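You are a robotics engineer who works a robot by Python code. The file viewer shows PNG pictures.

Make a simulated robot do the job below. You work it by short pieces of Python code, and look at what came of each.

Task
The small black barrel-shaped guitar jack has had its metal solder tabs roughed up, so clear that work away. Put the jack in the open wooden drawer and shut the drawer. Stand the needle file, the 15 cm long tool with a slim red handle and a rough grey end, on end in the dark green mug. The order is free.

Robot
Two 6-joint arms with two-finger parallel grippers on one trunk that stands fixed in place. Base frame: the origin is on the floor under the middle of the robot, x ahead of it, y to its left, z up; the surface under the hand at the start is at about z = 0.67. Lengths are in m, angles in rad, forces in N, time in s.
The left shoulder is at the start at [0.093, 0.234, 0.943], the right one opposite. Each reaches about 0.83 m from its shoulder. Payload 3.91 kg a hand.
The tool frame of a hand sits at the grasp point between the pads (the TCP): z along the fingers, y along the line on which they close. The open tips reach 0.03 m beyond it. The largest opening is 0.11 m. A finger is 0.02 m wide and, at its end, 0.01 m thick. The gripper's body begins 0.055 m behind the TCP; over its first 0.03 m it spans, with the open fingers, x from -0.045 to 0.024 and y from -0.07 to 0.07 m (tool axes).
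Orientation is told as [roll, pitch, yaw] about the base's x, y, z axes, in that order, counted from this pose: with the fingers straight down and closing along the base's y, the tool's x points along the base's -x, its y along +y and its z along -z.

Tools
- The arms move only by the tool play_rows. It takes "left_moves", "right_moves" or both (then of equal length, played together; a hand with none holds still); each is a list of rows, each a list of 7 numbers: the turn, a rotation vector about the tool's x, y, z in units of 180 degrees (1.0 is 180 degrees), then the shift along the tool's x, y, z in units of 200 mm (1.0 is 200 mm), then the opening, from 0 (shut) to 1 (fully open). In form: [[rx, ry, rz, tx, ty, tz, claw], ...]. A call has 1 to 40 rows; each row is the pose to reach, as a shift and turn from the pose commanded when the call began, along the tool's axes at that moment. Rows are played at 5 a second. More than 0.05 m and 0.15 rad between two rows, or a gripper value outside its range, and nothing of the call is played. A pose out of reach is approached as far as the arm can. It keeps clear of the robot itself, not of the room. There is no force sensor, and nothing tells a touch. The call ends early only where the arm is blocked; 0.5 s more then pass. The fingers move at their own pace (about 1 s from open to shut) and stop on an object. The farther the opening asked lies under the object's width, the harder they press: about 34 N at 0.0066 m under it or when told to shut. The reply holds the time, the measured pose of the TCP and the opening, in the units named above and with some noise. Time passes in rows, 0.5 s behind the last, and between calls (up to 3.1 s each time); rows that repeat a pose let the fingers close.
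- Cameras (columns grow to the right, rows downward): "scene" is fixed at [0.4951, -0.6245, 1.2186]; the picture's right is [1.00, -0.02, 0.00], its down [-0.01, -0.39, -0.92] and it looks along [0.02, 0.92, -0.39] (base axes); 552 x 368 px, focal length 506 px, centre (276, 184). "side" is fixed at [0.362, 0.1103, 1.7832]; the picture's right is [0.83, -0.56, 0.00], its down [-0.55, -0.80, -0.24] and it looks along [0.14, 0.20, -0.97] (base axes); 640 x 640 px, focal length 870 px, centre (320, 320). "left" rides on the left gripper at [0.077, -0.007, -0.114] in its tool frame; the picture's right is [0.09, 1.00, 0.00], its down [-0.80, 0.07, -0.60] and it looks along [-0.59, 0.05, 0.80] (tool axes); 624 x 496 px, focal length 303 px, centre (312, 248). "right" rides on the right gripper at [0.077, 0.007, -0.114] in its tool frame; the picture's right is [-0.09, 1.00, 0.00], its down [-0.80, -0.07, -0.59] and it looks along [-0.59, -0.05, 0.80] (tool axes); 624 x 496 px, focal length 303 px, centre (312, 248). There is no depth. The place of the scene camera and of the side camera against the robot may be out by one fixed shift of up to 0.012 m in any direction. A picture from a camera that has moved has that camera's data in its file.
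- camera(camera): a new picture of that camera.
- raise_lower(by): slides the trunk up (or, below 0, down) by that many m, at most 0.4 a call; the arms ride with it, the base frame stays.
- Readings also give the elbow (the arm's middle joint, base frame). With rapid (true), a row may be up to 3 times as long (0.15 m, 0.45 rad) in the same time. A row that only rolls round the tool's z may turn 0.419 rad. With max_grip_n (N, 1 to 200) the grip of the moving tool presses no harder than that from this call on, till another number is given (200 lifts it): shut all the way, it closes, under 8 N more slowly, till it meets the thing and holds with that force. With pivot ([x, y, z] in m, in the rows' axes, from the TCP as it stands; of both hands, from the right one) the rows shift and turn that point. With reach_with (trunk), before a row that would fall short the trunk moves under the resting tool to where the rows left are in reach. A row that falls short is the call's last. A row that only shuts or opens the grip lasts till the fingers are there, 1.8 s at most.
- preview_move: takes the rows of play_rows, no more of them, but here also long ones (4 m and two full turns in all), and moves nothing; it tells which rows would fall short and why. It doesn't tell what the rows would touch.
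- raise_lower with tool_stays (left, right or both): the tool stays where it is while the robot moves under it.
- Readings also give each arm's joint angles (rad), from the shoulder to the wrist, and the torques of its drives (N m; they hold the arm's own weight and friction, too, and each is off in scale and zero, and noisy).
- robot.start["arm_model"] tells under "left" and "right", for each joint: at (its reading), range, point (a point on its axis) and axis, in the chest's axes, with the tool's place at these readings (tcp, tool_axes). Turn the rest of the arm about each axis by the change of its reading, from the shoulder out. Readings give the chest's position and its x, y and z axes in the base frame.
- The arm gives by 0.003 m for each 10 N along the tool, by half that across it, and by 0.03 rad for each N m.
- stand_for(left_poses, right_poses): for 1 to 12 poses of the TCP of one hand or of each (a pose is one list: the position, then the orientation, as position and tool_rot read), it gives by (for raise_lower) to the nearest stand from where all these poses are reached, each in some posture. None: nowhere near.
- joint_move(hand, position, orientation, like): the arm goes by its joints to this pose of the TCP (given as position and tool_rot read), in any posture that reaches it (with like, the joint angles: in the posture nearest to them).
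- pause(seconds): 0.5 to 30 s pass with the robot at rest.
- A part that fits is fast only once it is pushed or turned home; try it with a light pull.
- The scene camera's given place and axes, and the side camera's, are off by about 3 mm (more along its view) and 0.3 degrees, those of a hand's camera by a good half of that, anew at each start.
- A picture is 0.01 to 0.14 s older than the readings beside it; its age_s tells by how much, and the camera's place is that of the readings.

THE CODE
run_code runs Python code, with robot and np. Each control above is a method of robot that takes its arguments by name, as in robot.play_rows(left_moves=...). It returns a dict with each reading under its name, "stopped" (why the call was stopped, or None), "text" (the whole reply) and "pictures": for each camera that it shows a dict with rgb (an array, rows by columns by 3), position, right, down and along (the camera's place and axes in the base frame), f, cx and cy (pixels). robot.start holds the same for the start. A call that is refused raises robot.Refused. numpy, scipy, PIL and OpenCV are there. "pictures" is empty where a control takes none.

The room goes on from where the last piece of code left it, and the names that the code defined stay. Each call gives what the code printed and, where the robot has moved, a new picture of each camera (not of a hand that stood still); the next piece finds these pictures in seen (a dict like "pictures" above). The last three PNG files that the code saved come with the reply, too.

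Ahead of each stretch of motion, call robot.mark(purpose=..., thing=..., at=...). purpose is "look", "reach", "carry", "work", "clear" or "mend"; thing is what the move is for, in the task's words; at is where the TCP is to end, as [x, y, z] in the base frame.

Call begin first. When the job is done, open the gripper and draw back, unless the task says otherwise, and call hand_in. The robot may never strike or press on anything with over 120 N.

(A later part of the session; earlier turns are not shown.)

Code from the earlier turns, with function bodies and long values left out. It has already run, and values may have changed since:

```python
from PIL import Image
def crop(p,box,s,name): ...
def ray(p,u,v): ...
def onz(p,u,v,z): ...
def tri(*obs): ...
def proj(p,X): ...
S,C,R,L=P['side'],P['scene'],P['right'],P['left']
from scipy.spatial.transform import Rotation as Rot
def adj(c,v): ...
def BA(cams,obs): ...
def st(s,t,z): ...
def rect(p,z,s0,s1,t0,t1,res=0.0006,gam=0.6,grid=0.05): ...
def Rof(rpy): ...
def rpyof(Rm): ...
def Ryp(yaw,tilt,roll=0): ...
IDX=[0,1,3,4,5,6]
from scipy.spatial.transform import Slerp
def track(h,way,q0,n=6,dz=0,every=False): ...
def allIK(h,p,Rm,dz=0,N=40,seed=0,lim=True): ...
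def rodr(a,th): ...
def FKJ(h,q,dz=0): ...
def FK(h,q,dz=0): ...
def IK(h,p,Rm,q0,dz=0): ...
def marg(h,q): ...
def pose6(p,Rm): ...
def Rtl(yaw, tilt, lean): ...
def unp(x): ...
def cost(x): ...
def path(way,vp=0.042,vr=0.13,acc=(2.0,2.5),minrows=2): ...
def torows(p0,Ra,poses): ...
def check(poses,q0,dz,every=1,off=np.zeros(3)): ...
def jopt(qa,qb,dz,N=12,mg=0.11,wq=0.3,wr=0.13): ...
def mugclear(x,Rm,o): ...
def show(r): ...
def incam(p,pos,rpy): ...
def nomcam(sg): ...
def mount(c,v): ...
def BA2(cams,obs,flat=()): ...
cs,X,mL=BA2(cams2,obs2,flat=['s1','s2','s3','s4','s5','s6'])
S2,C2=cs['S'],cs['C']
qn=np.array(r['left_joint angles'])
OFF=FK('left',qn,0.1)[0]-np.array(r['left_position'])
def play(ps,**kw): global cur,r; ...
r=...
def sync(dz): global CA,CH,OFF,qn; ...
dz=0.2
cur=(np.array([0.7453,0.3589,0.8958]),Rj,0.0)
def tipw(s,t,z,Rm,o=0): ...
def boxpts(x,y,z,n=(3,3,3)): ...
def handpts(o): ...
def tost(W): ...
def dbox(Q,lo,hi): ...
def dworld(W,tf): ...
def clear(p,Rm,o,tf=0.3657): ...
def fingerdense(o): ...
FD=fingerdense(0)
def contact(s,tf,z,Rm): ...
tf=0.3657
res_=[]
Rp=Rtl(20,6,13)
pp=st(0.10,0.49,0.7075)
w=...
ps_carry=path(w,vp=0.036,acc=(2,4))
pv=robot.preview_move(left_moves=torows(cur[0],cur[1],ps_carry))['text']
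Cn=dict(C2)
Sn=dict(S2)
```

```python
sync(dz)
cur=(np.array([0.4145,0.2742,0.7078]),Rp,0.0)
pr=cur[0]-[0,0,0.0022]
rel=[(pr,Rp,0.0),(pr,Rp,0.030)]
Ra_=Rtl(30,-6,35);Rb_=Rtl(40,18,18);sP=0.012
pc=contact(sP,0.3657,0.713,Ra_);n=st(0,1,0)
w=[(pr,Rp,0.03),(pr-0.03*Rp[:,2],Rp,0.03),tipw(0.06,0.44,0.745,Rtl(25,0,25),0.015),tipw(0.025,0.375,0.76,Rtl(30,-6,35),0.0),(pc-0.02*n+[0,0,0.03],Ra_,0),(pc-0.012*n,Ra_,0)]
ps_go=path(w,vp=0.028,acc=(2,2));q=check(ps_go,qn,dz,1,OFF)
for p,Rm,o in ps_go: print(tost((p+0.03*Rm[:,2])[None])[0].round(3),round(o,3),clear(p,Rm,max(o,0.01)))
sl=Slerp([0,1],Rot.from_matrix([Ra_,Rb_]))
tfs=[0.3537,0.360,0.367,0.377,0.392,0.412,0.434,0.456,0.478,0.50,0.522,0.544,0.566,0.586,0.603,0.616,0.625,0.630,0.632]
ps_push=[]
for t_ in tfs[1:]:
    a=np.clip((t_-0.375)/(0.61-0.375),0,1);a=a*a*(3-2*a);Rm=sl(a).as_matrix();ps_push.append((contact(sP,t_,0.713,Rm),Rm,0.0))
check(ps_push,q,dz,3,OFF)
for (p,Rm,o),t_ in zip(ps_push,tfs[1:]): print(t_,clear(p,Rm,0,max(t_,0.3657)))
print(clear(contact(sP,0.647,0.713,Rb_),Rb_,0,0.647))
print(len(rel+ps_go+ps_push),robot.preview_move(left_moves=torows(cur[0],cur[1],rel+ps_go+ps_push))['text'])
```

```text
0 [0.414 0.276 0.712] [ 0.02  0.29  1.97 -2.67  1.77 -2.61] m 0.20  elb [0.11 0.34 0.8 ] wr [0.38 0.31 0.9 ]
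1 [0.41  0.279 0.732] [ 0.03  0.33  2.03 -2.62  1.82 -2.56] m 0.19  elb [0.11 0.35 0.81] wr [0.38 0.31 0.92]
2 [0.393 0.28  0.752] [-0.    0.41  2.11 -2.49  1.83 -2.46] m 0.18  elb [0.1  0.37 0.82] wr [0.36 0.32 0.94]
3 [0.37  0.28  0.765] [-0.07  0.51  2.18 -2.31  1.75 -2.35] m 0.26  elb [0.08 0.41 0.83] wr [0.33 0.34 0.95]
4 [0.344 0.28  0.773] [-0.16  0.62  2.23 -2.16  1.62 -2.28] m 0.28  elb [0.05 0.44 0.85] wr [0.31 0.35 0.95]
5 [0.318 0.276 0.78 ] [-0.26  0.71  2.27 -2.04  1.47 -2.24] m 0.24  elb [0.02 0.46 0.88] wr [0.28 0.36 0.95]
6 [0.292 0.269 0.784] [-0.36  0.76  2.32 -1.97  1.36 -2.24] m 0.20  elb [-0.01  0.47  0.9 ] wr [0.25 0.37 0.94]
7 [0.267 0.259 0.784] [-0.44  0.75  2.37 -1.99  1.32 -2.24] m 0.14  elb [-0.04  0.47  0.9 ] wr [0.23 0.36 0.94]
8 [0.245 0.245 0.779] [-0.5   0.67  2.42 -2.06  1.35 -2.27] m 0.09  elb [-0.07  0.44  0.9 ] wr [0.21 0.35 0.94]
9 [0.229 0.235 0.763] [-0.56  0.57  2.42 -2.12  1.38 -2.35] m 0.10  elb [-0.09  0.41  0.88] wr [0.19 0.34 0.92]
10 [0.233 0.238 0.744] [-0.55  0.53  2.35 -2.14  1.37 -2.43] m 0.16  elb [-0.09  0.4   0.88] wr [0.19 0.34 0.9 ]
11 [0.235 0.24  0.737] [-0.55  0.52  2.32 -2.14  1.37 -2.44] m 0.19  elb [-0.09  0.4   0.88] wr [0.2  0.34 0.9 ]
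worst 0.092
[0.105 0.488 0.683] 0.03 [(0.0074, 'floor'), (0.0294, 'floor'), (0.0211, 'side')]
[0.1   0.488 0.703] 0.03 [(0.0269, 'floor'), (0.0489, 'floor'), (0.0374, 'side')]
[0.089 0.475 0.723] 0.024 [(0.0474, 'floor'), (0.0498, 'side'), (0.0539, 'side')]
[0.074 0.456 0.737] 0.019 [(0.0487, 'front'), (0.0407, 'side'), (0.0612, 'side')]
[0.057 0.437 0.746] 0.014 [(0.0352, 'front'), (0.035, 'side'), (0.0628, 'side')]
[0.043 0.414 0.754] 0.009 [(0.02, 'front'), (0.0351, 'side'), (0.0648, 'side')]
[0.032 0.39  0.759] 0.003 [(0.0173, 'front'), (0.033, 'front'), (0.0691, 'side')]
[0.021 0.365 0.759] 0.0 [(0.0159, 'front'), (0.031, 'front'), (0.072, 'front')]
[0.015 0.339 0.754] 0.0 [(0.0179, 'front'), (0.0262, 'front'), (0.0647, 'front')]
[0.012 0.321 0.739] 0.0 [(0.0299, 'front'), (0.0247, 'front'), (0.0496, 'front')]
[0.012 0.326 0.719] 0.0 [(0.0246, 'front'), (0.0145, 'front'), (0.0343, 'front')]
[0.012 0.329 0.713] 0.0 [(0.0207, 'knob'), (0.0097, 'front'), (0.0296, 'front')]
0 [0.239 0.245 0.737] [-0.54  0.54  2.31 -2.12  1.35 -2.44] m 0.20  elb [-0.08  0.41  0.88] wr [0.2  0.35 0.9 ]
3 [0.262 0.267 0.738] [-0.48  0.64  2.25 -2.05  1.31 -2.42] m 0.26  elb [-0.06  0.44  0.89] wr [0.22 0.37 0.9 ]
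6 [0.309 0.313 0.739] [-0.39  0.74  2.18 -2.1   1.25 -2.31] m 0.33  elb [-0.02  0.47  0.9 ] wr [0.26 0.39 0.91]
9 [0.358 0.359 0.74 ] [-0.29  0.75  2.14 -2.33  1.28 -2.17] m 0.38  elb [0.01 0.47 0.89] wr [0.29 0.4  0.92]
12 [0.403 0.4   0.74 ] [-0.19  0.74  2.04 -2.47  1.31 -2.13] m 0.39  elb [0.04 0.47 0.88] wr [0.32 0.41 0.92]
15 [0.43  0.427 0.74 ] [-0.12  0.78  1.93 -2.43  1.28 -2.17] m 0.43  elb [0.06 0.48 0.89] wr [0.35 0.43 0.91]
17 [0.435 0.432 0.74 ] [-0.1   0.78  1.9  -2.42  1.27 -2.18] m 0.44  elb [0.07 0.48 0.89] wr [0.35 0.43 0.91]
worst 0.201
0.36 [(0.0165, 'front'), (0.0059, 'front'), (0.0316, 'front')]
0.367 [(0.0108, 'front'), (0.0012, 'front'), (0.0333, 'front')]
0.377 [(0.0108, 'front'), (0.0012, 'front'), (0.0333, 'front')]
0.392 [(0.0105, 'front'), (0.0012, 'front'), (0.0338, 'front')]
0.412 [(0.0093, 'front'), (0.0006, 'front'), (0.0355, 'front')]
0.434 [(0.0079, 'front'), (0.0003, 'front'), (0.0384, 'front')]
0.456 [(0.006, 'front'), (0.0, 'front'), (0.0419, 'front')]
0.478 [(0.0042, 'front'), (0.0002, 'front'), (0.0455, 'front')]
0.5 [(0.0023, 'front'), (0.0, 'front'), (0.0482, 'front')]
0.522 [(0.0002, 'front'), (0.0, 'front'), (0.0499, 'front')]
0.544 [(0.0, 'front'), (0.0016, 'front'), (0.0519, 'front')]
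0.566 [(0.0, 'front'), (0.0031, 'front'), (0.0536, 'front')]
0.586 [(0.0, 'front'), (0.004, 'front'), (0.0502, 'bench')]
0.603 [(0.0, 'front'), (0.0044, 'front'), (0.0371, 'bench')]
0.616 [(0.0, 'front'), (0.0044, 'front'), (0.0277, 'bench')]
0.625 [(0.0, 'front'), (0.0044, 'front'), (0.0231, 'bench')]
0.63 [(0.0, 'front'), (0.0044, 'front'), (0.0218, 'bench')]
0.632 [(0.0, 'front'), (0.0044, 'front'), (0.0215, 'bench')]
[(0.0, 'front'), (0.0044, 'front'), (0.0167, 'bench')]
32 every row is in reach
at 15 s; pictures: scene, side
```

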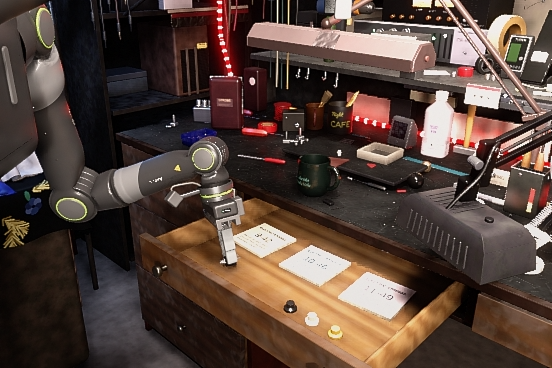

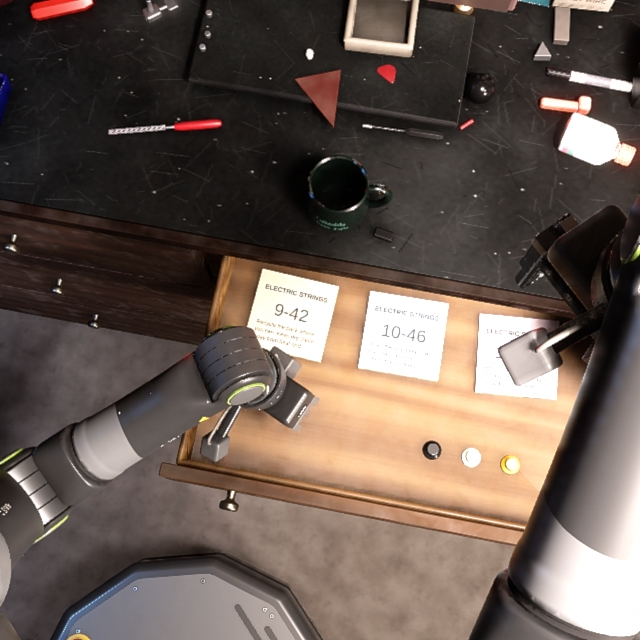

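```python
sP=0.016;pc=contact(sP,0.3657,0.713,Ra_)
w=[(pr,Rp,0.03),(pr-0.03*Rp[:,2],Rp,0.03),tipw(0.062,0.44,0.746,Rtl(25,0,25),0.015),tipw(0.029,0.375,0.761,Rtl(30,-6,35),0.0),(pc-0.018*n+[0,0,0.03],Ra_,0),(pc-0.010*n,Ra_,0)]
ps_go=path(w,vp=0.028,acc=(2,2))
robot.mark(purpose='clear',thing='guitar jack',at=[float(x) for x in pr])
play(rel)
if r['stopped'] is None and r['left_opening']>0.025:
    robot.mark(purpose='reach',thing='wooden drawer',at=[float(x) for x in ps_go[-1][0]])
    play(ps_go)
    crop(robot.camera(camera='scene')['pictures']['scene'],(110,160,290,310),6,'b.png')
```

```text
{'stopped': None, 't': 15.8, 'left_position': [0.4148, 0.2741, 0.7078], 'left_tool_rot': [-0.23, -0.103, 0.371], 'left_opening': 0.03, 'left_joint angles': [0.009, 0.281, 0.0, 1.969, -2.683, 1.754, -2.62], 'left_joint torques': [5.63, 3.39, 0.03, 5.47, 0.15, -0.19, -0.03], 'chest position': [0.0033, 0.0016, 1.1375]}
err [ 0.0003 -0.0001  0.0022] [-0.001 -0.002 -0.002]
{'stopped': None, 't': 19.3, 'left_position': [0.2394, 0.2397, 0.7385], 'left_tool_rot': [-0.618, 0.084, 0.459], 'left_opening': 0.0006, 'left_joint angles': [-0.536, 0.513, 0.0, 2.321, -2.14, 1.375, -2.447], 'left_joint torques': [-2.29, 5.41, 0.02, 5.61, 0.45, -0.21, -0.07], 'chest position': [0.0044, 0.0034, 1.1357]}
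err [0.0002 0.0009 0.0011] [-0.003 -0.004 -0.004]
at 19 s; pictures: scene, left, side, b.png
```

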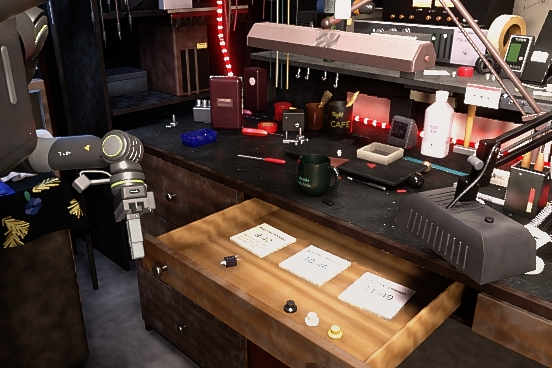

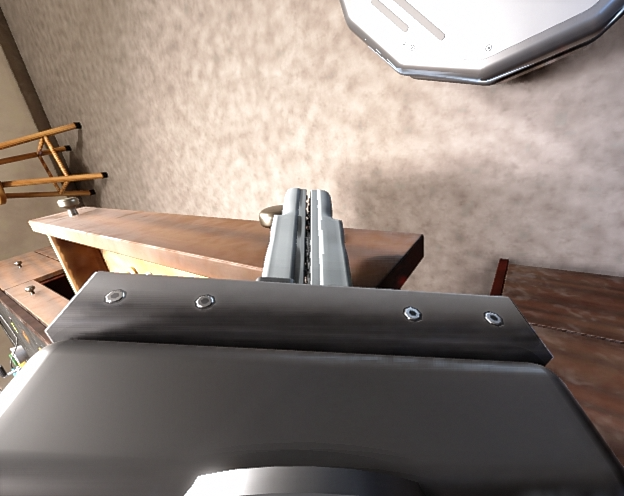

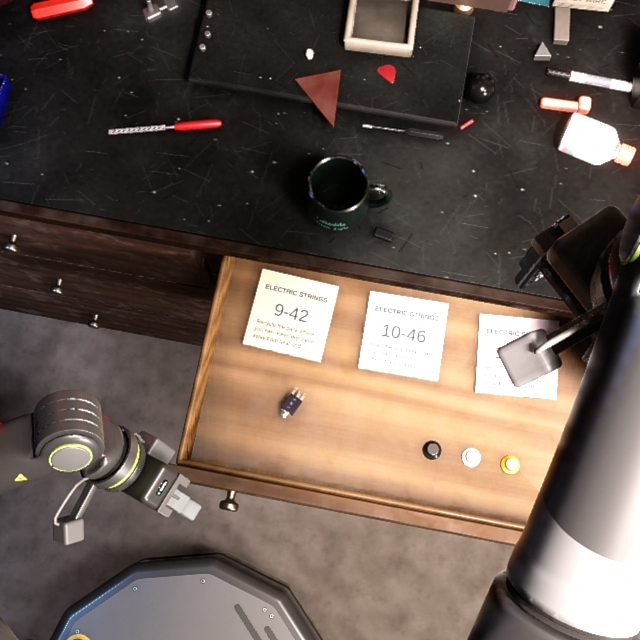

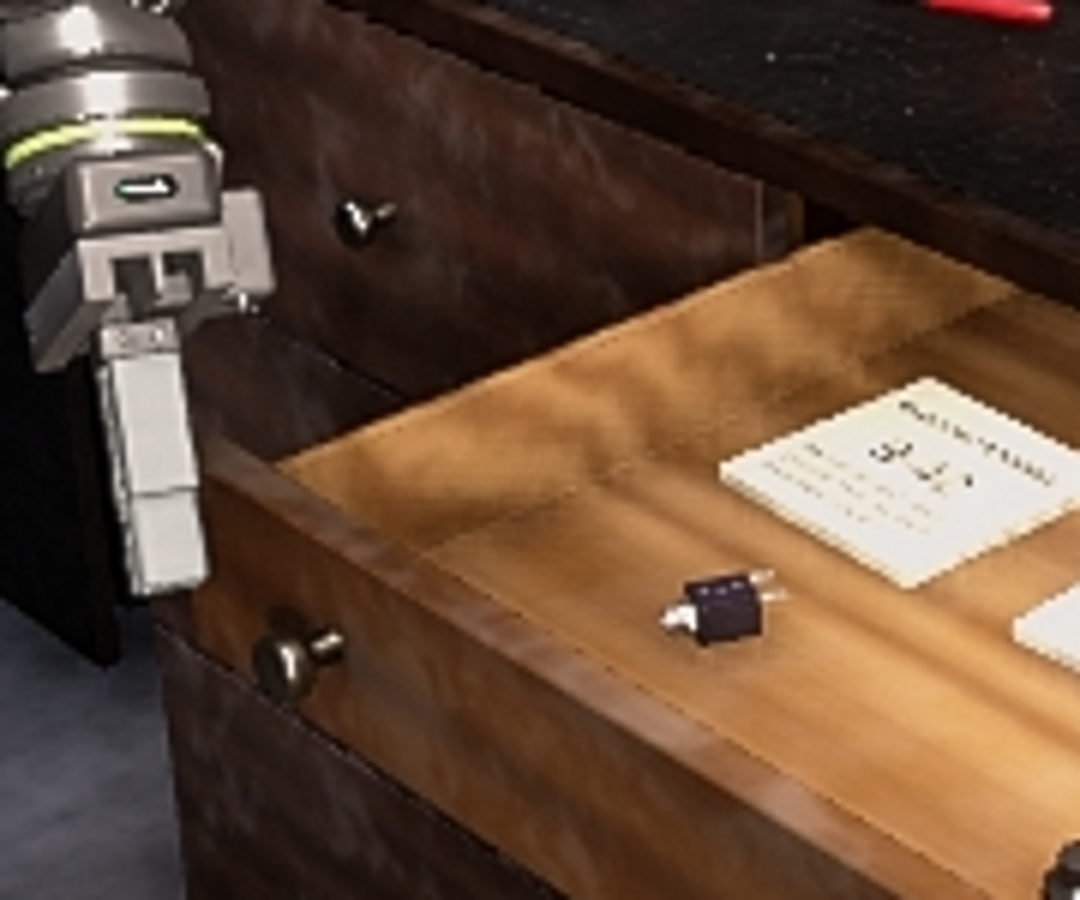

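```python
tfs=[0.360,0.366,0.374,0.386,0.403,0.424,0.446,0.468,0.49,0.512,0.534,0.556,0.577,0.595,0.610,0.621,0.629,0.633]
ps_push=[]
for t_ in tfs:
    a=np.clip((t_-0.375)/(0.61-0.375),0,1);a=a*a*(3-2*a);Rm=sl(a).as_matrix();ps_push.append((contact(sP,t_,0.713,Rm),Rm,0.0))
pv=robot.preview_move(left_moves=torows(cur[0],cur[1],ps_push))['text'];print(pv)
if 'every row' in pv:
    robot.mark(purpose='work',thing='wooden drawer',at=[float(x) for x in contact(sP,0.645,0.713,Rb_)])
    play(ps_push)
    Cn['rgb']=robot.camera(camera='scene')['pictures']['scene']['rgb'];Sn['rgb']=robot.camera(camera='side')['pictures']['side']['rgb']
    Image.fromarray(rect(Cn,0.733,0.3,0.7,0.553,0.723,res=0.0003,grid=0.01,gam=0.5)).save('c.png')
    Image.fromarray(rect(Sn,0.733,-0.1,0.5,0.553,0.723,res=0.0004,grid=0.01,gam=0.6)).save('b.png')
```

```text
every row is in reach
{'stopped': None, 't': 23.2, 'left_position': [0.4403, 0.4305, 0.7391], 'left_tool_rot': [-0.33, -0.294, 0.801], 'left_opening': 0.0006, 'left_joint angles': [-0.093, 0.77, 0.0, 1.899, -2.428, 1.279, -2.18], 'left_joint torques': [5.5, 12.31, 0.09, 4.46, -0.57, -0.68, 0.01], 'chest position': [0.0043, 0.0026, 1.1373]}
err [ 0.0014  0.0007 -0.001 ] [-0.004  0.002  0.003]
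at 23 s; pictures: scene, left, side, c.png, b.png
```

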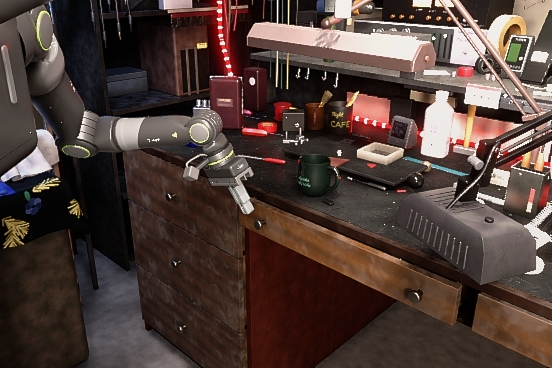

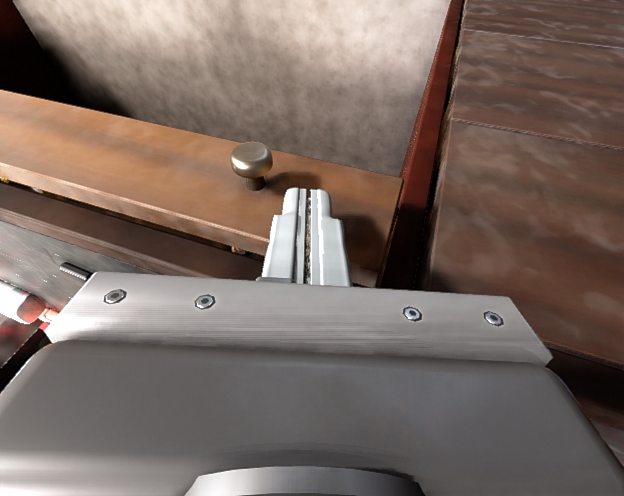

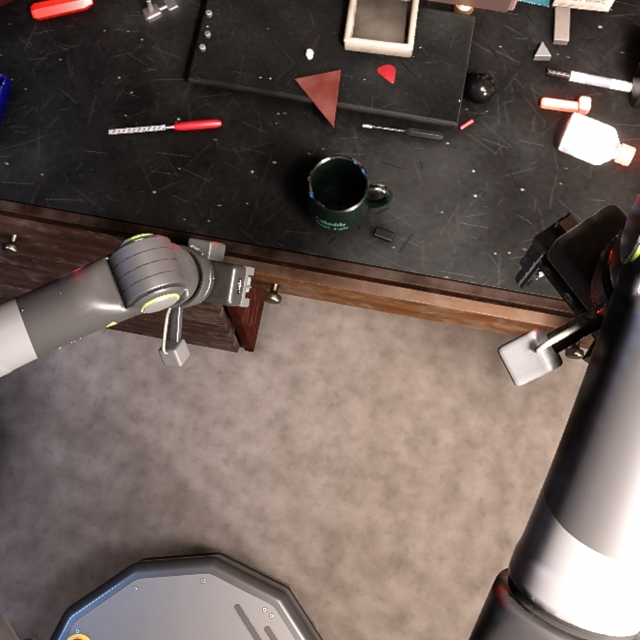

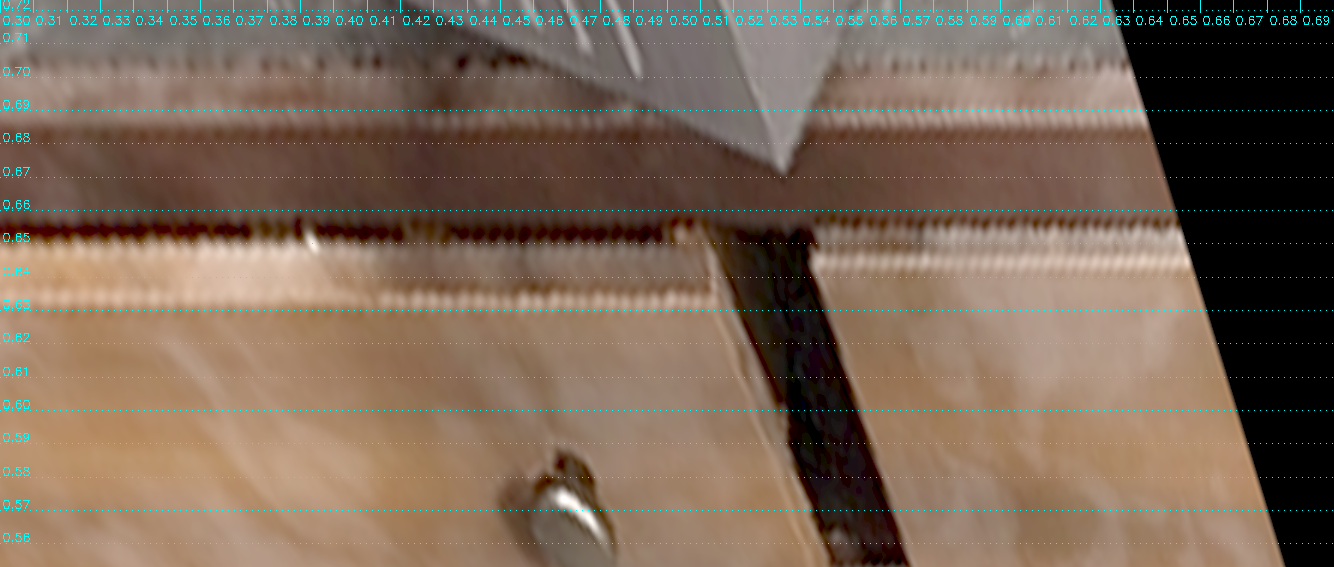

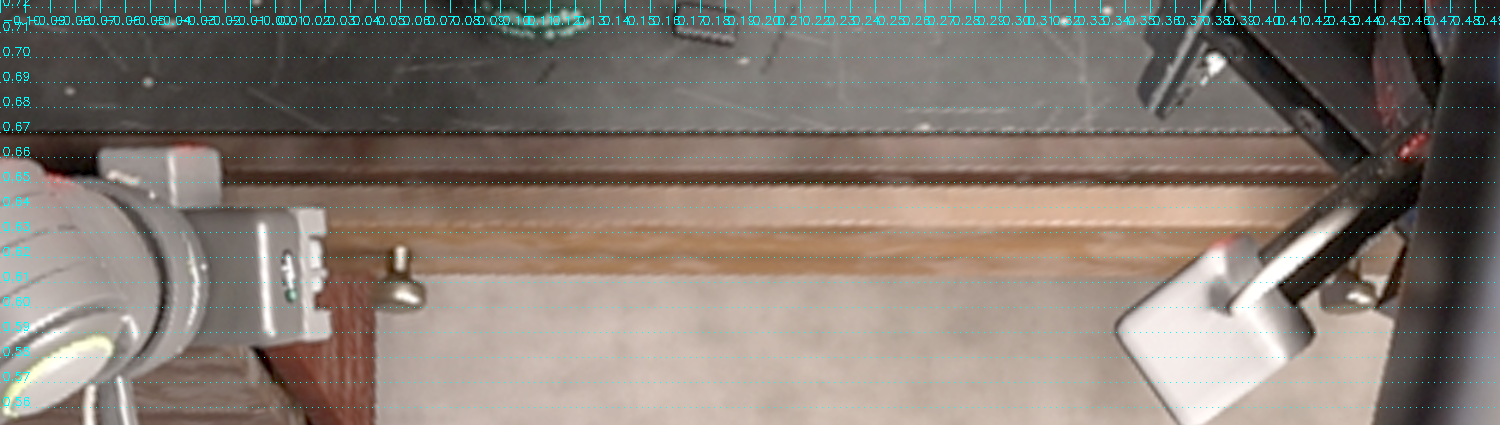

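```python
robot.mark(purpose='work',thing='wooden drawer',at=[float(x) for x in cur[0]+0.014*n])
play([(cur[0]+d*n,cur[1],0.0) for d in(0.005,0.010,0.013,0.0145)])
Cn['rgb']=robot.camera(camera='scene')['pictures']['scene']['rgb'];Sn['rgb']=robot.camera(camera='side')['pictures']['side']['rgb']
Image.fromarray(rect(Cn,0.733,0.3,0.7,0.553,0.723,res=0.0003,grid=0.01,gam=0.5)).save('c.png')
Image.fromarray(rect(Sn,0.733,-0.1,0.5,0.553,0.723,res=0.0004,grid=0.01,gam=0.6)).save('b.png')
```

```text
{'stopped': None, 't': 24.3, 'left_position': [0.4474, 0.4373, 0.7399], 'left_tool_rot': [-0.329, -0.283, 0.799], 'left_opening': 0.0006, 'left_joint angles': [-0.065, 0.784, 0.0, 1.854, -2.393, 1.276, -2.203], 'left_joint torques': [10.22, 15.33, 0.08, 3.09, -2.48, -2.13, -0.15], 'chest position': [0.0037, 0.0016, 1.1377]}
err [-0.0017 -0.0027 -0.0002] [-0.011  0.011  0.001]
at 24 s; pictures: scene, left, side, c.png, b.png
```

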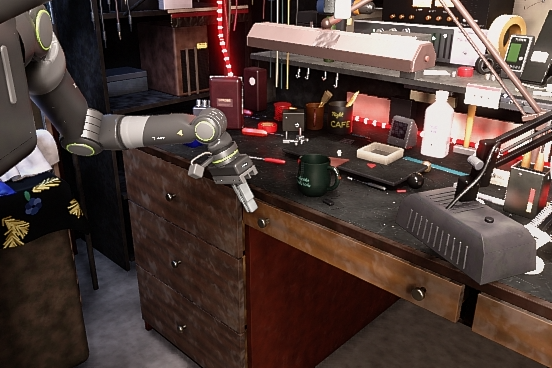

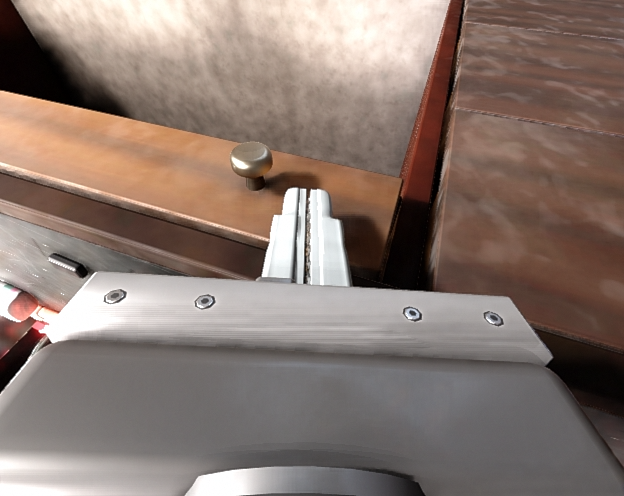

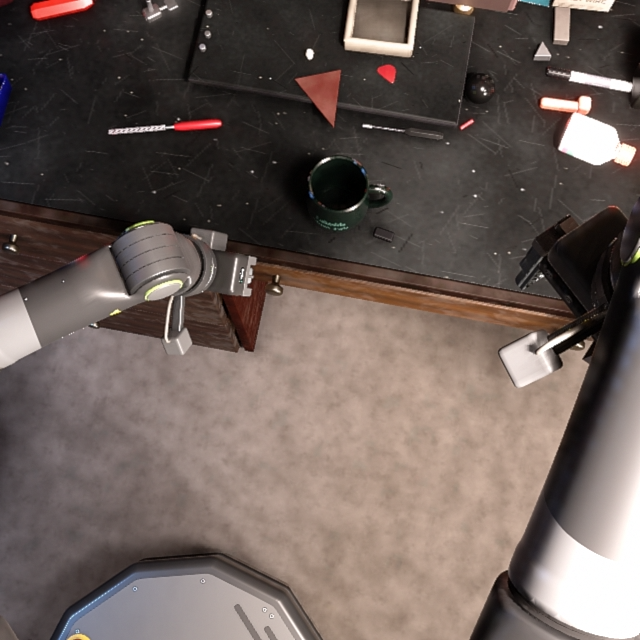

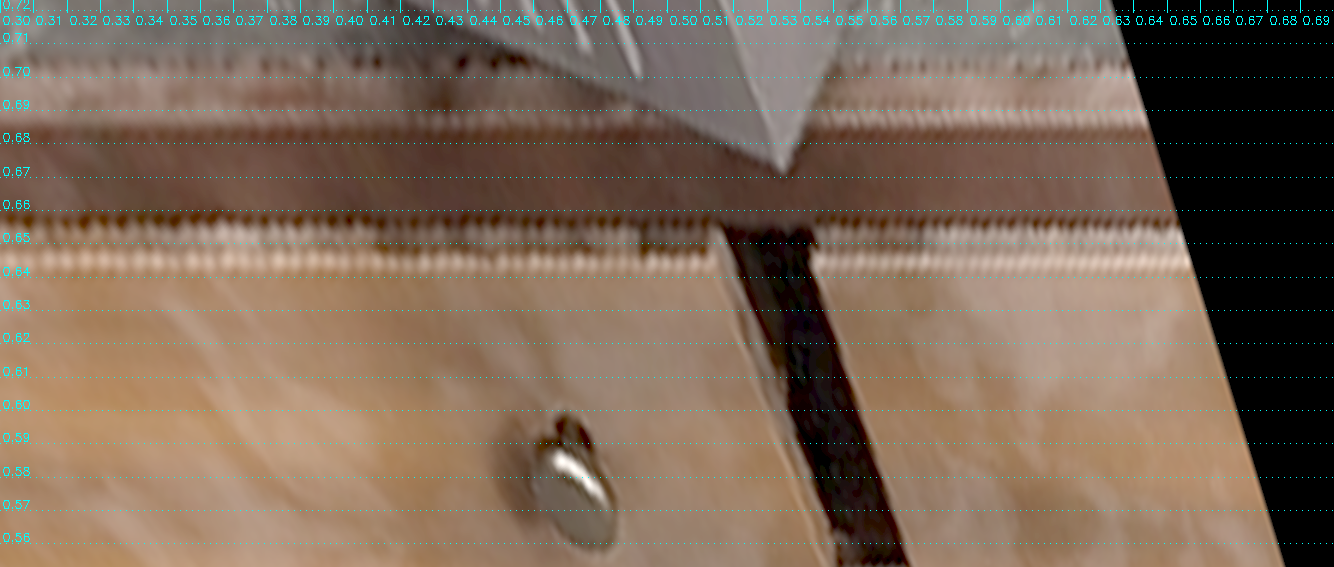

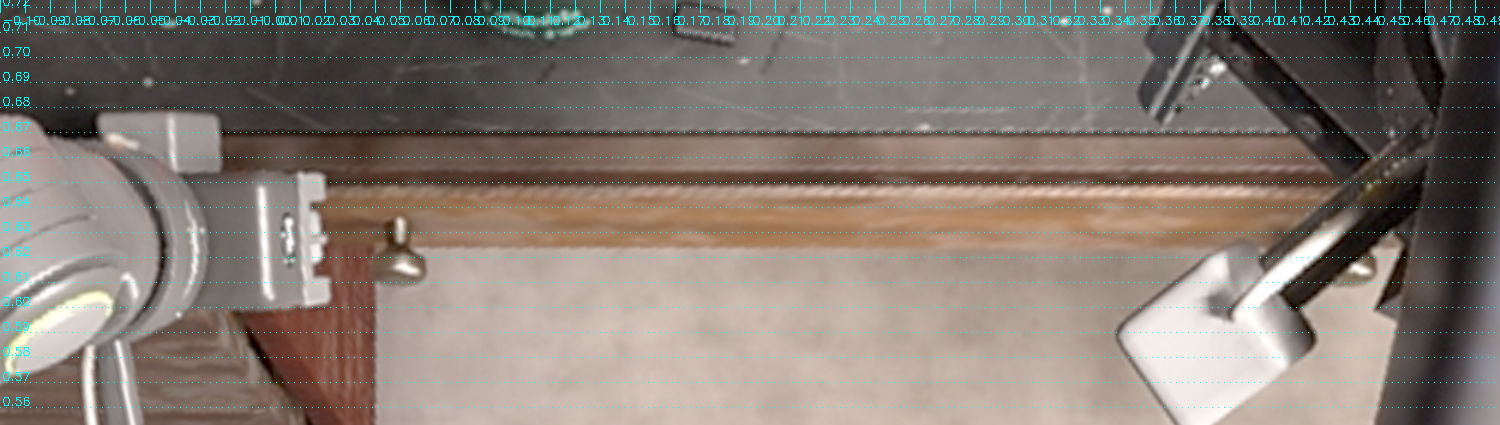

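```python
sync(dz)
fh0=tri((S2,95+79.3,105+21.7),(C2,230+412/12,140+232/12))[0];fh1=tri((S2,95+127.2,105+18.4),(C2,230+670/12,140+264/12))[0];ft=X['ftip']
print(ft,fh0,fh1,np.linalg.norm(fh1-ft))
ft_=onz(S2,95+13.3,105+27.2,0.764);h0=onz(S2,95+79.3,105+21.7,0.766);h1=onz(S2,95+127.2,105+18.4,0.766);print(ft_,h0,h1)
u=(h1-ft_);u[2]=0;u/=np.linalg.norm(u);az=np.degrees(np.arctan2(u[1],u[0]));print(az,np.linalg.norm(h1-ft_))
print('rim',tri((S2,280+233/4,90+376/4),(C2,230+1020/12,140+233/12)))
G=h1-0.027*u;G[2]=0.7612
Rf=Rtl(az+180,0,0);pf=G+[0,0,0.03]
pre=pf+np.array([-0.008,-0.008,0.06])
w=[cur,(cur[0]-0.02*n+[0,0,0.012],Rtl(42,17,17),0.0),(st(-0.005,0.63,0.815),Rtl(65,11,14),0.01),(st(-0.05,0.73,0.853),Rtl(115,3,3),0.03),(pre,Rf,0.036)]
ps_f=path(w,vp=0.036,vr=0.14,acc=(2,2.5));q=check(ps_f,qn,dz,1,OFF)
for p,Rm,o in ps_f: print(round(o,3),clear(p,Rm,o,0.644))
print(robot.preview_move(left_moves=torows(cur[0],cur[1],ps_f+[(pf,Rf,0.03)]))['text'])
```

```text
[0.41545146 0.67901175 0.76260459] [0.4873 0.6371 0.7651] [0.5412 0.6047 0.7691] 0.1462091710236159
[0.41495022 0.67876713 0.764     ] [0.48821461 0.63673874 0.766     ] [0.54110668 0.60614077 0.766     ]
-29.92838002994537 0.1455817308194202
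rim (array([0.5982, 0.4301, 0.8393]), [0.0007, 0.0007])
0 [0.444 0.434 0.744] [-0.07  0.78  1.88 -2.41  1.29 -2.18] m 0.45  elb [0.08 0.48 0.89] wr [0.36 0.44 0.92]
1 [0.435 0.427 0.762] [-0.07  0.8   1.96 -2.42  1.39 -2.06] m 0.44  elb [0.08 0.49 0.9 ] wr [0.36 0.43 0.94]
2 [0.437 0.434 0.788] [-0.02  0.86  1.99 -2.39  1.48 -1.89] m 0.48  elb [0.09 0.5  0.91] wr [0.37 0.43 0.97]
3 [0.44  0.443 0.807] [ 0.02  0.91  1.99 -2.35  1.56 -1.74] m 0.45  elb [0.11 0.51 0.92] wr [0.38 0.43 0.99]
4 [0.443 0.453 0.819] [ 0.06  0.93  1.96 -2.32  1.62 -1.62] m 0.39  elb [0.12 0.52 0.93] wr [0.39 0.44 1.  ]
5 [0.448 0.466 0.828] [ 0.11  0.96  1.92 -2.29  1.67 -1.51] m 0.33  elb [0.13 0.52 0.94] wr [0.4  0.45 1.02]
6 [0.453 0.482 0.836] [ 0.16  0.98  1.85 -2.25  1.72 -1.43] m 0.28  elb [0.14 0.52 0.95] wr [0.42 0.46 1.03]
7 [0.46  0.498 0.843] [ 0.21  0.99  1.77 -2.23  1.77 -1.36] m 0.24  elb [0.16 0.52 0.96] wr [0.43 0.48 1.03]
8 [0.466 0.516 0.848] [ 0.26  1.    1.68 -2.21  1.8  -1.29] m 0.20  elb [0.17 0.52 0.96] wr [0.45 0.5  1.04]
9 [0.473 0.533 0.851] [ 0.31  1.    1.58 -2.21  1.83 -1.23] m 0.18  elb [0.18 0.52 0.97] wr [0.46 0.52 1.04]
10 [0.48  0.549 0.853] [ 0.35  1.    1.49 -2.22  1.84 -1.16] m 0.17  elb [0.19 0.52 0.97] wr [0.47 0.53 1.05]
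11 [0.486 0.563 0.853] [ 0.38  1.    1.41 -2.23  1.84 -1.08] m 0.17  elb [0.2  0.52 0.98] wr [0.48 0.55 1.05]
12 [0.492 0.577 0.853] [ 0.42  1.    1.33 -2.24  1.83 -1.01] m 0.18  elb [0.21 0.52 0.98] wr [0.49 0.57 1.05]
13 [0.499 0.59  0.853] [ 0.46  0.99  1.24 -2.25  1.82 -0.93] m 0.19  elb [0.22 0.52 0.98] wr [0.5  0.58 1.05]
14 [0.505 0.602 0.852] [ 0.5   0.99  1.15 -2.26  1.81 -0.87] m 0.20  elb [0.23 0.52 0.99] wr [0.5  0.6  1.05]
15 [0.508 0.609 0.851] [ 0.53  0.99  1.09 -2.27  1.8  -0.82] m 0.21  elb [0.24 0.51 0.99] wr [0.51 0.61 1.05]
16 [0.51  0.612 0.851] [ 0.54  0.99  1.07 -2.28  1.79 -0.81] m 0.21  elb [0.24 0.51 0.99] wr [0.51 0.61 1.04]
worst 0.168
0.0 [(0.0045, 'front'), (0.0093, 'front'), (0.023, 'bench')]
0.002 [(0.0164, 'front'), (0.0253, 'bench'), (0.0461, 'bench')]
0.005 [(0.0136, 'bench'), (0.0296, 'bench'), (0.0666, 'mug')]
0.008 [(0.0198, 'bench'), (0.0425, 'bench'), (0.0725, 'mug')]
0.011 [(0.0287, 'bench'), (0.0519, 'bench'), (0.078, 'mug')]
0.014 [(0.0359, 'bench'), (0.0598, 'bench'), (0.0783, 'mug')]
0.017 [(0.0424, 'bench'), (0.0661, 'bench'), (0.0756, 'mug')]
0.02 [(0.0495, 'bench'), (0.0728, 'bench'), (0.0774, 'mug')]
0.023 [(0.0553, 'bench'), (0.0791, 'bench'), (0.0846, 'mug')]
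0.026 [(0.0594, 'bench'), (0.0835, 'bench'), (0.0967, 'mug')]
0.029 [(0.0612, 'bench'), (0.0856, 'bench'), (0.1102, 'mug')]
0.031 [(0.0615, 'bench'), (0.0859, 'bench'), (0.1112, 'mug')]
0.032 [(0.0617, 'bench'), (0.0862, 'bench'), (0.1129, 'mug')]
0.034 [(0.0617, 'bench'), (0.0864, 'bench'), (0.1172, 'mug')]
0.035 [(0.0616, 'bench'), (0.0864, 'bench'), (0.1255, 'mug')]
0.036 [(0.0613, 'bench'), (0.0863, 'bench'), (0.1268, 'mug')]
0.036 [(0.0612, 'bench'), (0.0862, 'bench'), (0.1263, 'mug')]
every row is in reach
at 24 s; pictures: scene, side
```

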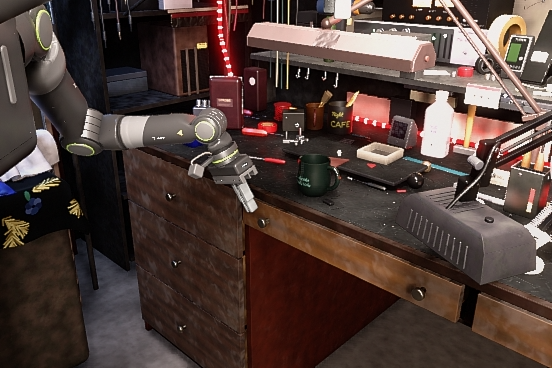

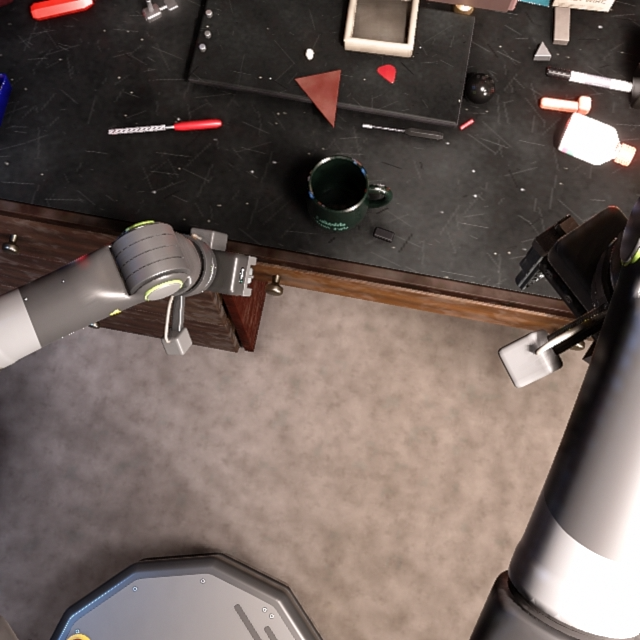

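```python
w=[cur,(cur[0]-0.027*n+[0,0,0.014],Rtl(42,17,17),0.0),(st(-0.005,0.625,0.818),Rtl(65,11,14),0.01),(st(-0.05,0.73,0.853),Rtl(115,3,3),0.03),(pre,Rf,0.036)]
ps_f=path(w,vp=0.036,vr=0.14,acc=(2,2.5));ps_f=[(p,Rm,0.0 if i<4 else 0.036) for i,(p,Rm,o) in enumerate(ps_f)]
robot.mark(purpose='reach',thing='needle file',at=[float(x) for x in pf])
play(ps_f)
```

```text
{'stopped': None, 't': 28.2, 'left_position': [0.5112, 0.6122, 0.8506], 'left_tool_rot': [0.006, -0.002, 2.619], 'left_opening': 0.0358, 'left_joint angles': [0.534, 0.991, 0.0, 1.08, -2.269, 1.796, -0.803], 'left_joint torques': [12.1, 15.18, -0.02, 3.44, -0.07, -0.12, -0.08], 'chest position': [0.0051, 0.004, 1.1376]}
err [ 0.0015  0.0006 -0.0006] [-0.004  0.005 -0.   ]
at 28 s; pictures: scene, left, side
```

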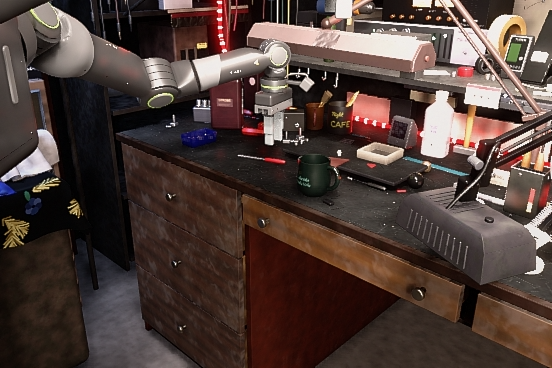

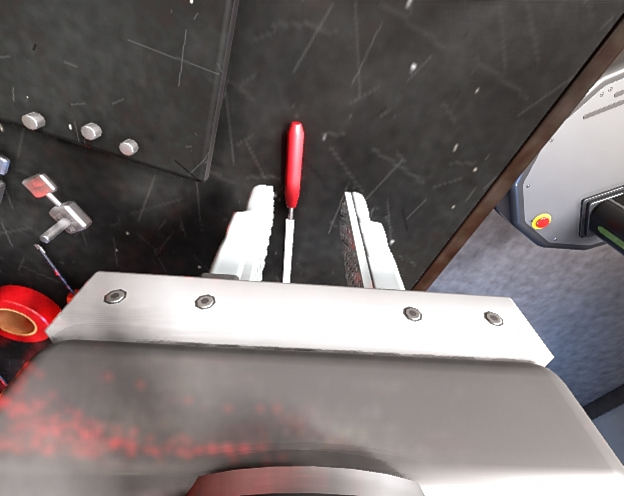

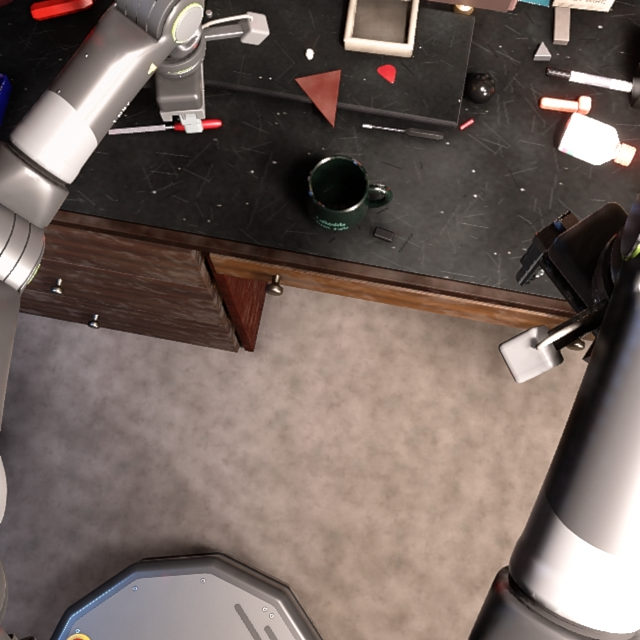

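```python
Lf=mount(seen['left'],mL)
crop(Lf,(250,105,350,295),6,'a.png')
crop(Lf,(200,0,480,280),4,'b.png')
crop(S,(90,90,300,220),6,'c.png')
for nm,Xp in(('h0',h0),('h1',h1)): print(nm,((np.array(proj(Lf,Xp))-[250,105])*6).round())
```

```text
h0 [247. 616.]
h1 [275.  98.]
at 28 s; pictures: a.png, b.png, c.png
```

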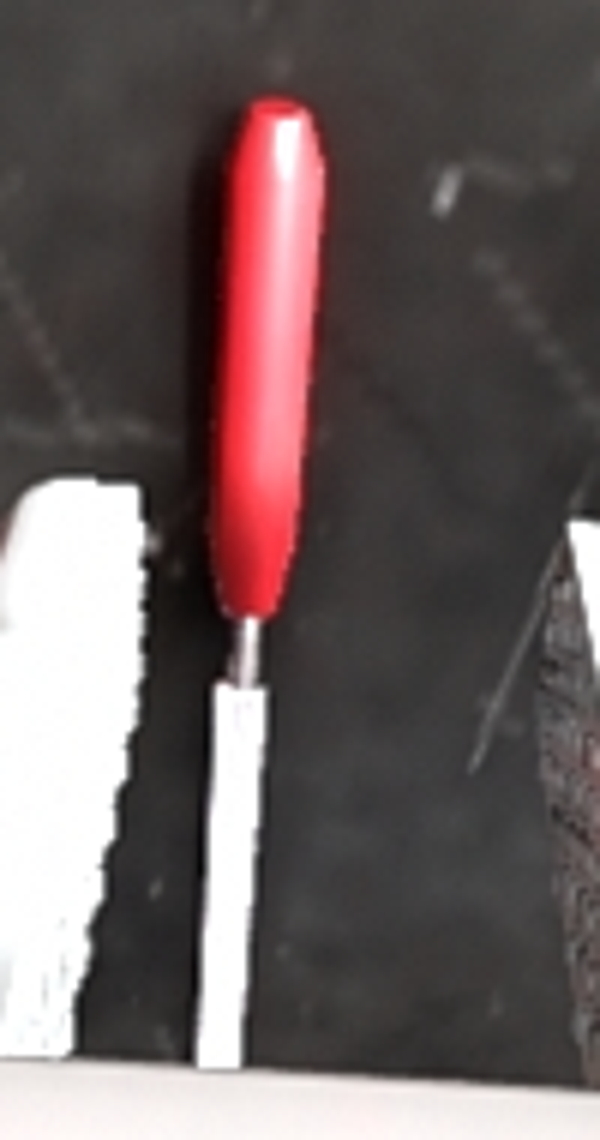

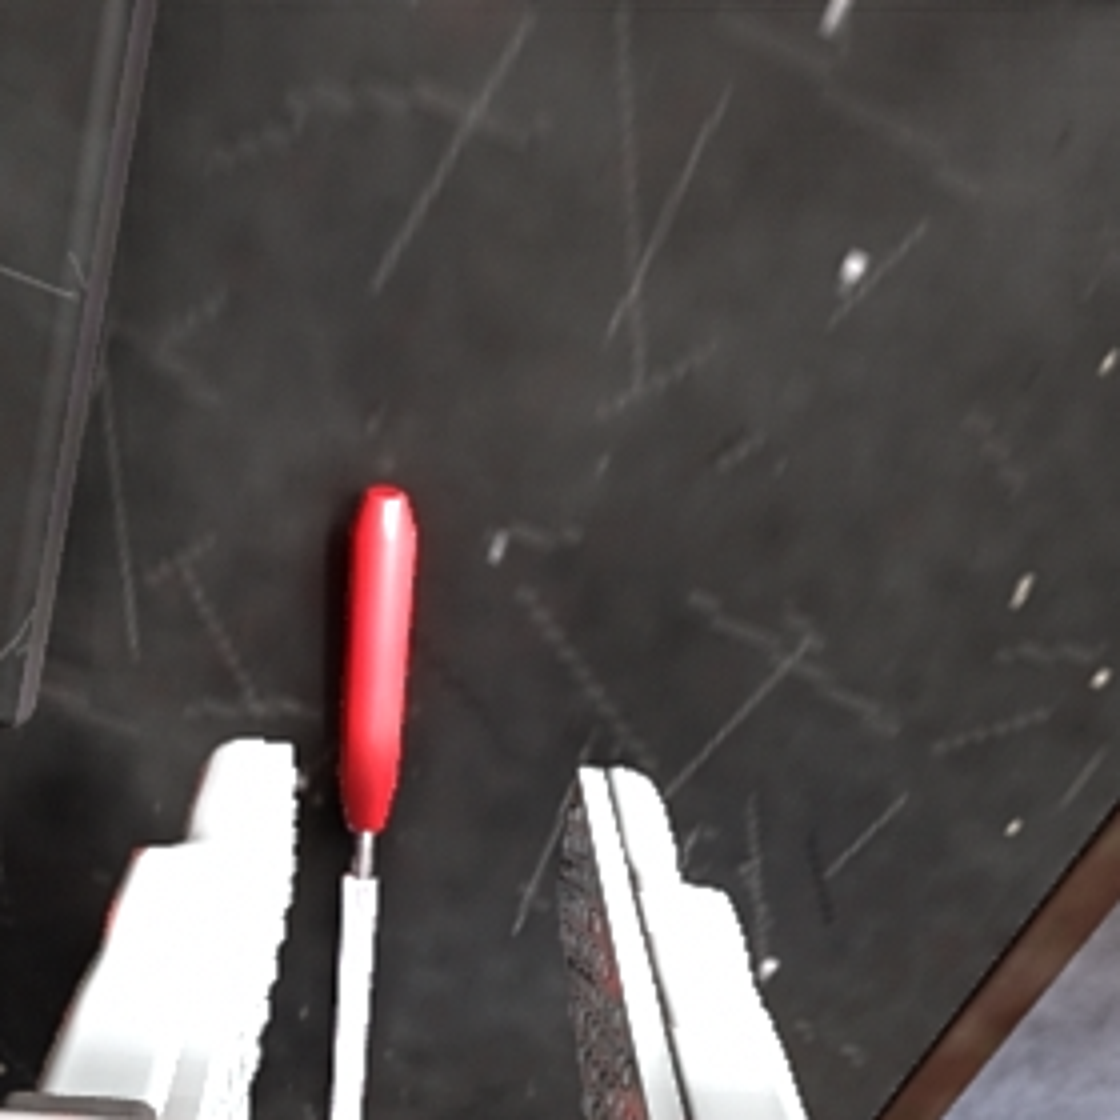

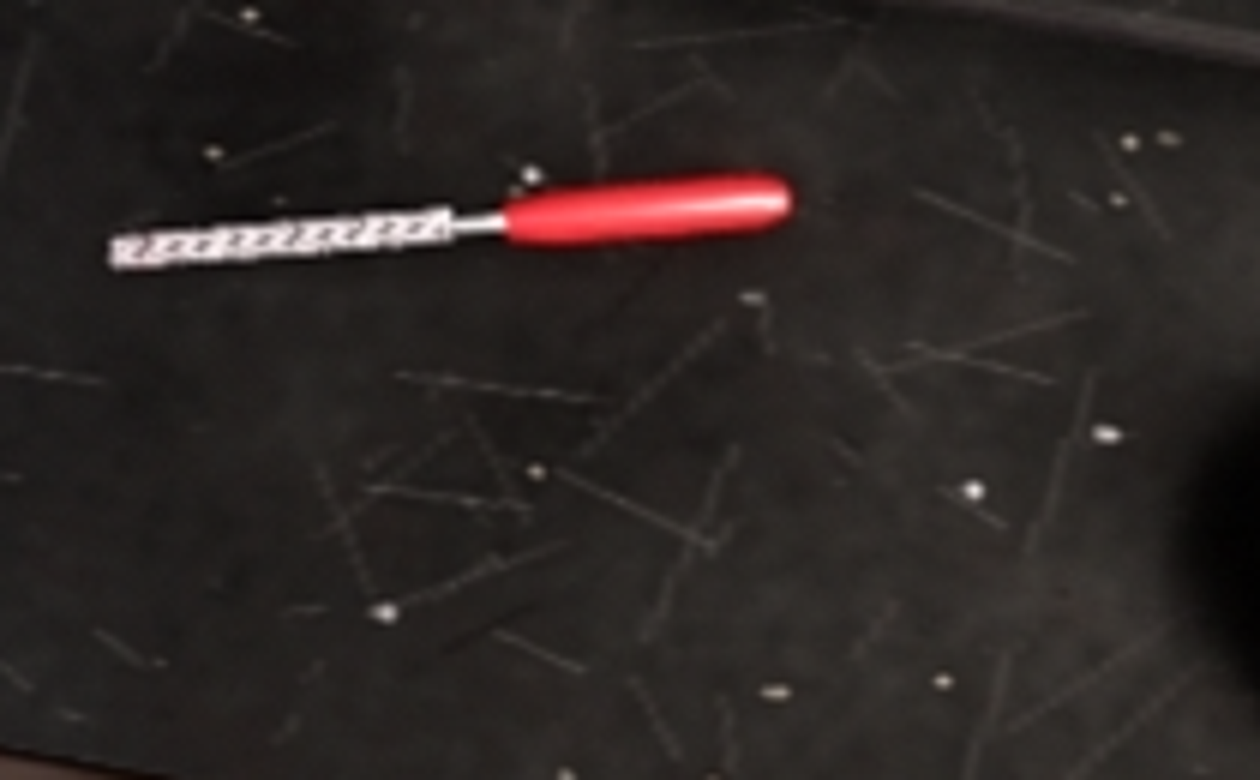

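```python
for a,b in(((853,267),(973,490)),((497,547),(753,297)),((1022,590),(775,692)),((768,967),(385,612)),((1107,362),(943,681))):
    print(tri((Lf,200+a[0]/4,a[1]/4),(S2,90+b[0]/6,90+b[1]/6)))
print('end',tri((Lf,250+275/6,105+105/6),(S2,90+792/6,90+201/6)))
print('front',tri((Lf,250+248/6,105+617/6),(S2,90+505/6,90+221/6)))
print('blade root',tri((Lf,250+241/6,105+686/6),(S2,90+452/6,90+225/6)))
print('dia',np.linalg.norm(onz(Lf,250+219/6,105+350/6,0.766)-onz(Lf,250+316/6,105+357/6,0.766)))
# carry preview
u=np.array([np.cos(np.radians(az)),np.sin(np.radians(az)),0])
G=h1-0.024*u;G[2]=0.7612;pf=G+[0,0,0.03]
tipT=Rf.T@(np.array([0.4152,0.6789,0.762])-pf);endT=Rf.T@(np.r_[h1[:2],0.767]-pf);print(tipT,endT)
MUG=np.array([0.5982,0.4301,0.8393])
def atmug(azm,lean,ztip,rt):
    Rm=Rtl(azm+180,-(90-lean),0);dvec=np.array([np.cos(np.radians(azm)),np.sin(np.radians(azm)),0])
    tip=np.r_[MUG[:2],ztip]+rt*dvec;return tip-Rm@tipT,Rm
for azm in(-30,-15,0,15):
    p,Rm=atmug(azm,14,0.768,0.006);q_,e=IK('left',p+OFF,Rm,[0.1,0.87,0,1.6,-1.45,0.53,-0.84],dz)
    a,b=p+Rm@tipT,p+Rm@endT;x=a+(b-a)*(0.8393-a[2])/(b[2]-a[2])
    print(azm,p.round(3),q_[IDX].round(2),clear(p,Rm,0.03,0.644),'r at rim',np.linalg.norm(x[:2]-MUG[:2]).round(4),FK('left',q_,dz)[2][3].round(2))
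```

```text
(array([0.5376, 0.5314, 0.7602]), [0.0003, 0.0003])
(array([0.5231, 0.5945, 0.7604]), [0.0003, 0.0003])
(array([0.4786, 0.5168, 0.7599]), [0.0003, 0.0003])
(array([0.4207, 0.5779, 0.7598]), [0.0004, 0.0004])
(array([0.5088, 0.4992, 0.76  ]), [0.0002, 0.0002])
end (array([0.5406, 0.6062, 0.7663]), [0.0002, 0.0002])
front (array([0.488 , 0.6367, 0.766 ]), [0.0, 0.0])
blade root (array([0.4785, 0.6429, 0.7642]), [0.0003, 0.0003])
dia 0.01094073261365119
[-0.12141781 -0.00023977  0.0292    ] [ 2.40000000e-02 -2.52803233e-17  2.42000000e-02]
-30 [0.604 0.426 0.893] [ 0.18  0.86  1.5  -1.32  0.65 -1.  ] [(0.0359, 'mug'), (0.04, 'mug'), (0.0272, 'mug')] r at rim 0.0212 [0.15 0.5  0.92]
-15 [0.605 0.428 0.893] [ 0.12  0.82  1.66 -1.95  0.46 -0.37] [(0.0359, 'mug'), (0.04, 'mug'), (0.0272, 'mug')] r at rim 0.0212 [0.14 0.49 0.9 ]
0 [0.605 0.43  0.893] [ 0.12  0.72  1.78 -2.72  0.54  0.33] [(0.0359, 'mug'), (0.04, 'mug'), (0.0272, 'mug')] r at rim 0.0212 [0.14 0.46 0.88]
15 [0.605 0.432 0.893] [ 0.15  0.58  1.84 -3.19  0.76  0.64] [(0.0359, 'mug'), (0.04, 'mug'), (0.0272, 'mug')] r at rim 0.0212 [0.15 0.42 0.85]
at 28 s; pictures: none, as the robot has not moved
```

```python
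pf[2]=0.7915
ps=path([cur,(pf+[0,0,0.025],Rf,0.028),(pf,Rf,0.028)],vp=0.018,acc=(1.5,3));ps=[(p,Rm,0.028) for p,Rm,o in ps]
robot.mark(purpose='reach',thing='needle file',at=[float(x) for x in pf])
play(ps)
if r['stopped'] is None and np.linalg.norm(np.array(r['left_position'])-pf)<0.004 and r['left_position'][2]<0.7935:
    play([(cur[0],cur[1],0.0)],max_grip_n=20)
crop(robot.camera(camera='left')['pictures']['left'],(230,110,390,300),6,'a.png')
```

```text
{'stopped': None, 't': 31.2, 'left_position': [0.5219, 0.619, 0.792], 'left_tool_rot': [0.002, -0.001, 2.619], 'left_opening': 0.0296, 'left_joint angles': [0.555, 0.906, 0.0, 0.904, -2.367, 1.656, -0.899], 'left_joint torques': [11.66, 14.83, 0.08, 4.47, -0.01, -0.01, 0.01], 'chest position': [0.0052, 0.004, 1.1376]}
err [0.0016 0.0009 0.0005] [-0.001  0.002 -0.   ]
{'stopped': None, 't': 32.3, 'left_position': [0.5214, 0.619, 0.7919], 'left_tool_rot': [0.006, 0.0, 2.618], 'left_opening': 0.0092, 'left_joint angles': [0.557, 0.906, 0.0, 0.899, -2.363, 1.658, -0.902], 'left_joint torques': [12.5, 14.54, -0.02, 3.84, -0.01, 0.03, -0.09], 'chest position': [0.0051, 0.0039, 1.1376]}
err [0.0011 0.0009 0.0004] [-0.005  0.003 -0.001]
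at 32 s; pictures: scene, left, side, a.png
```

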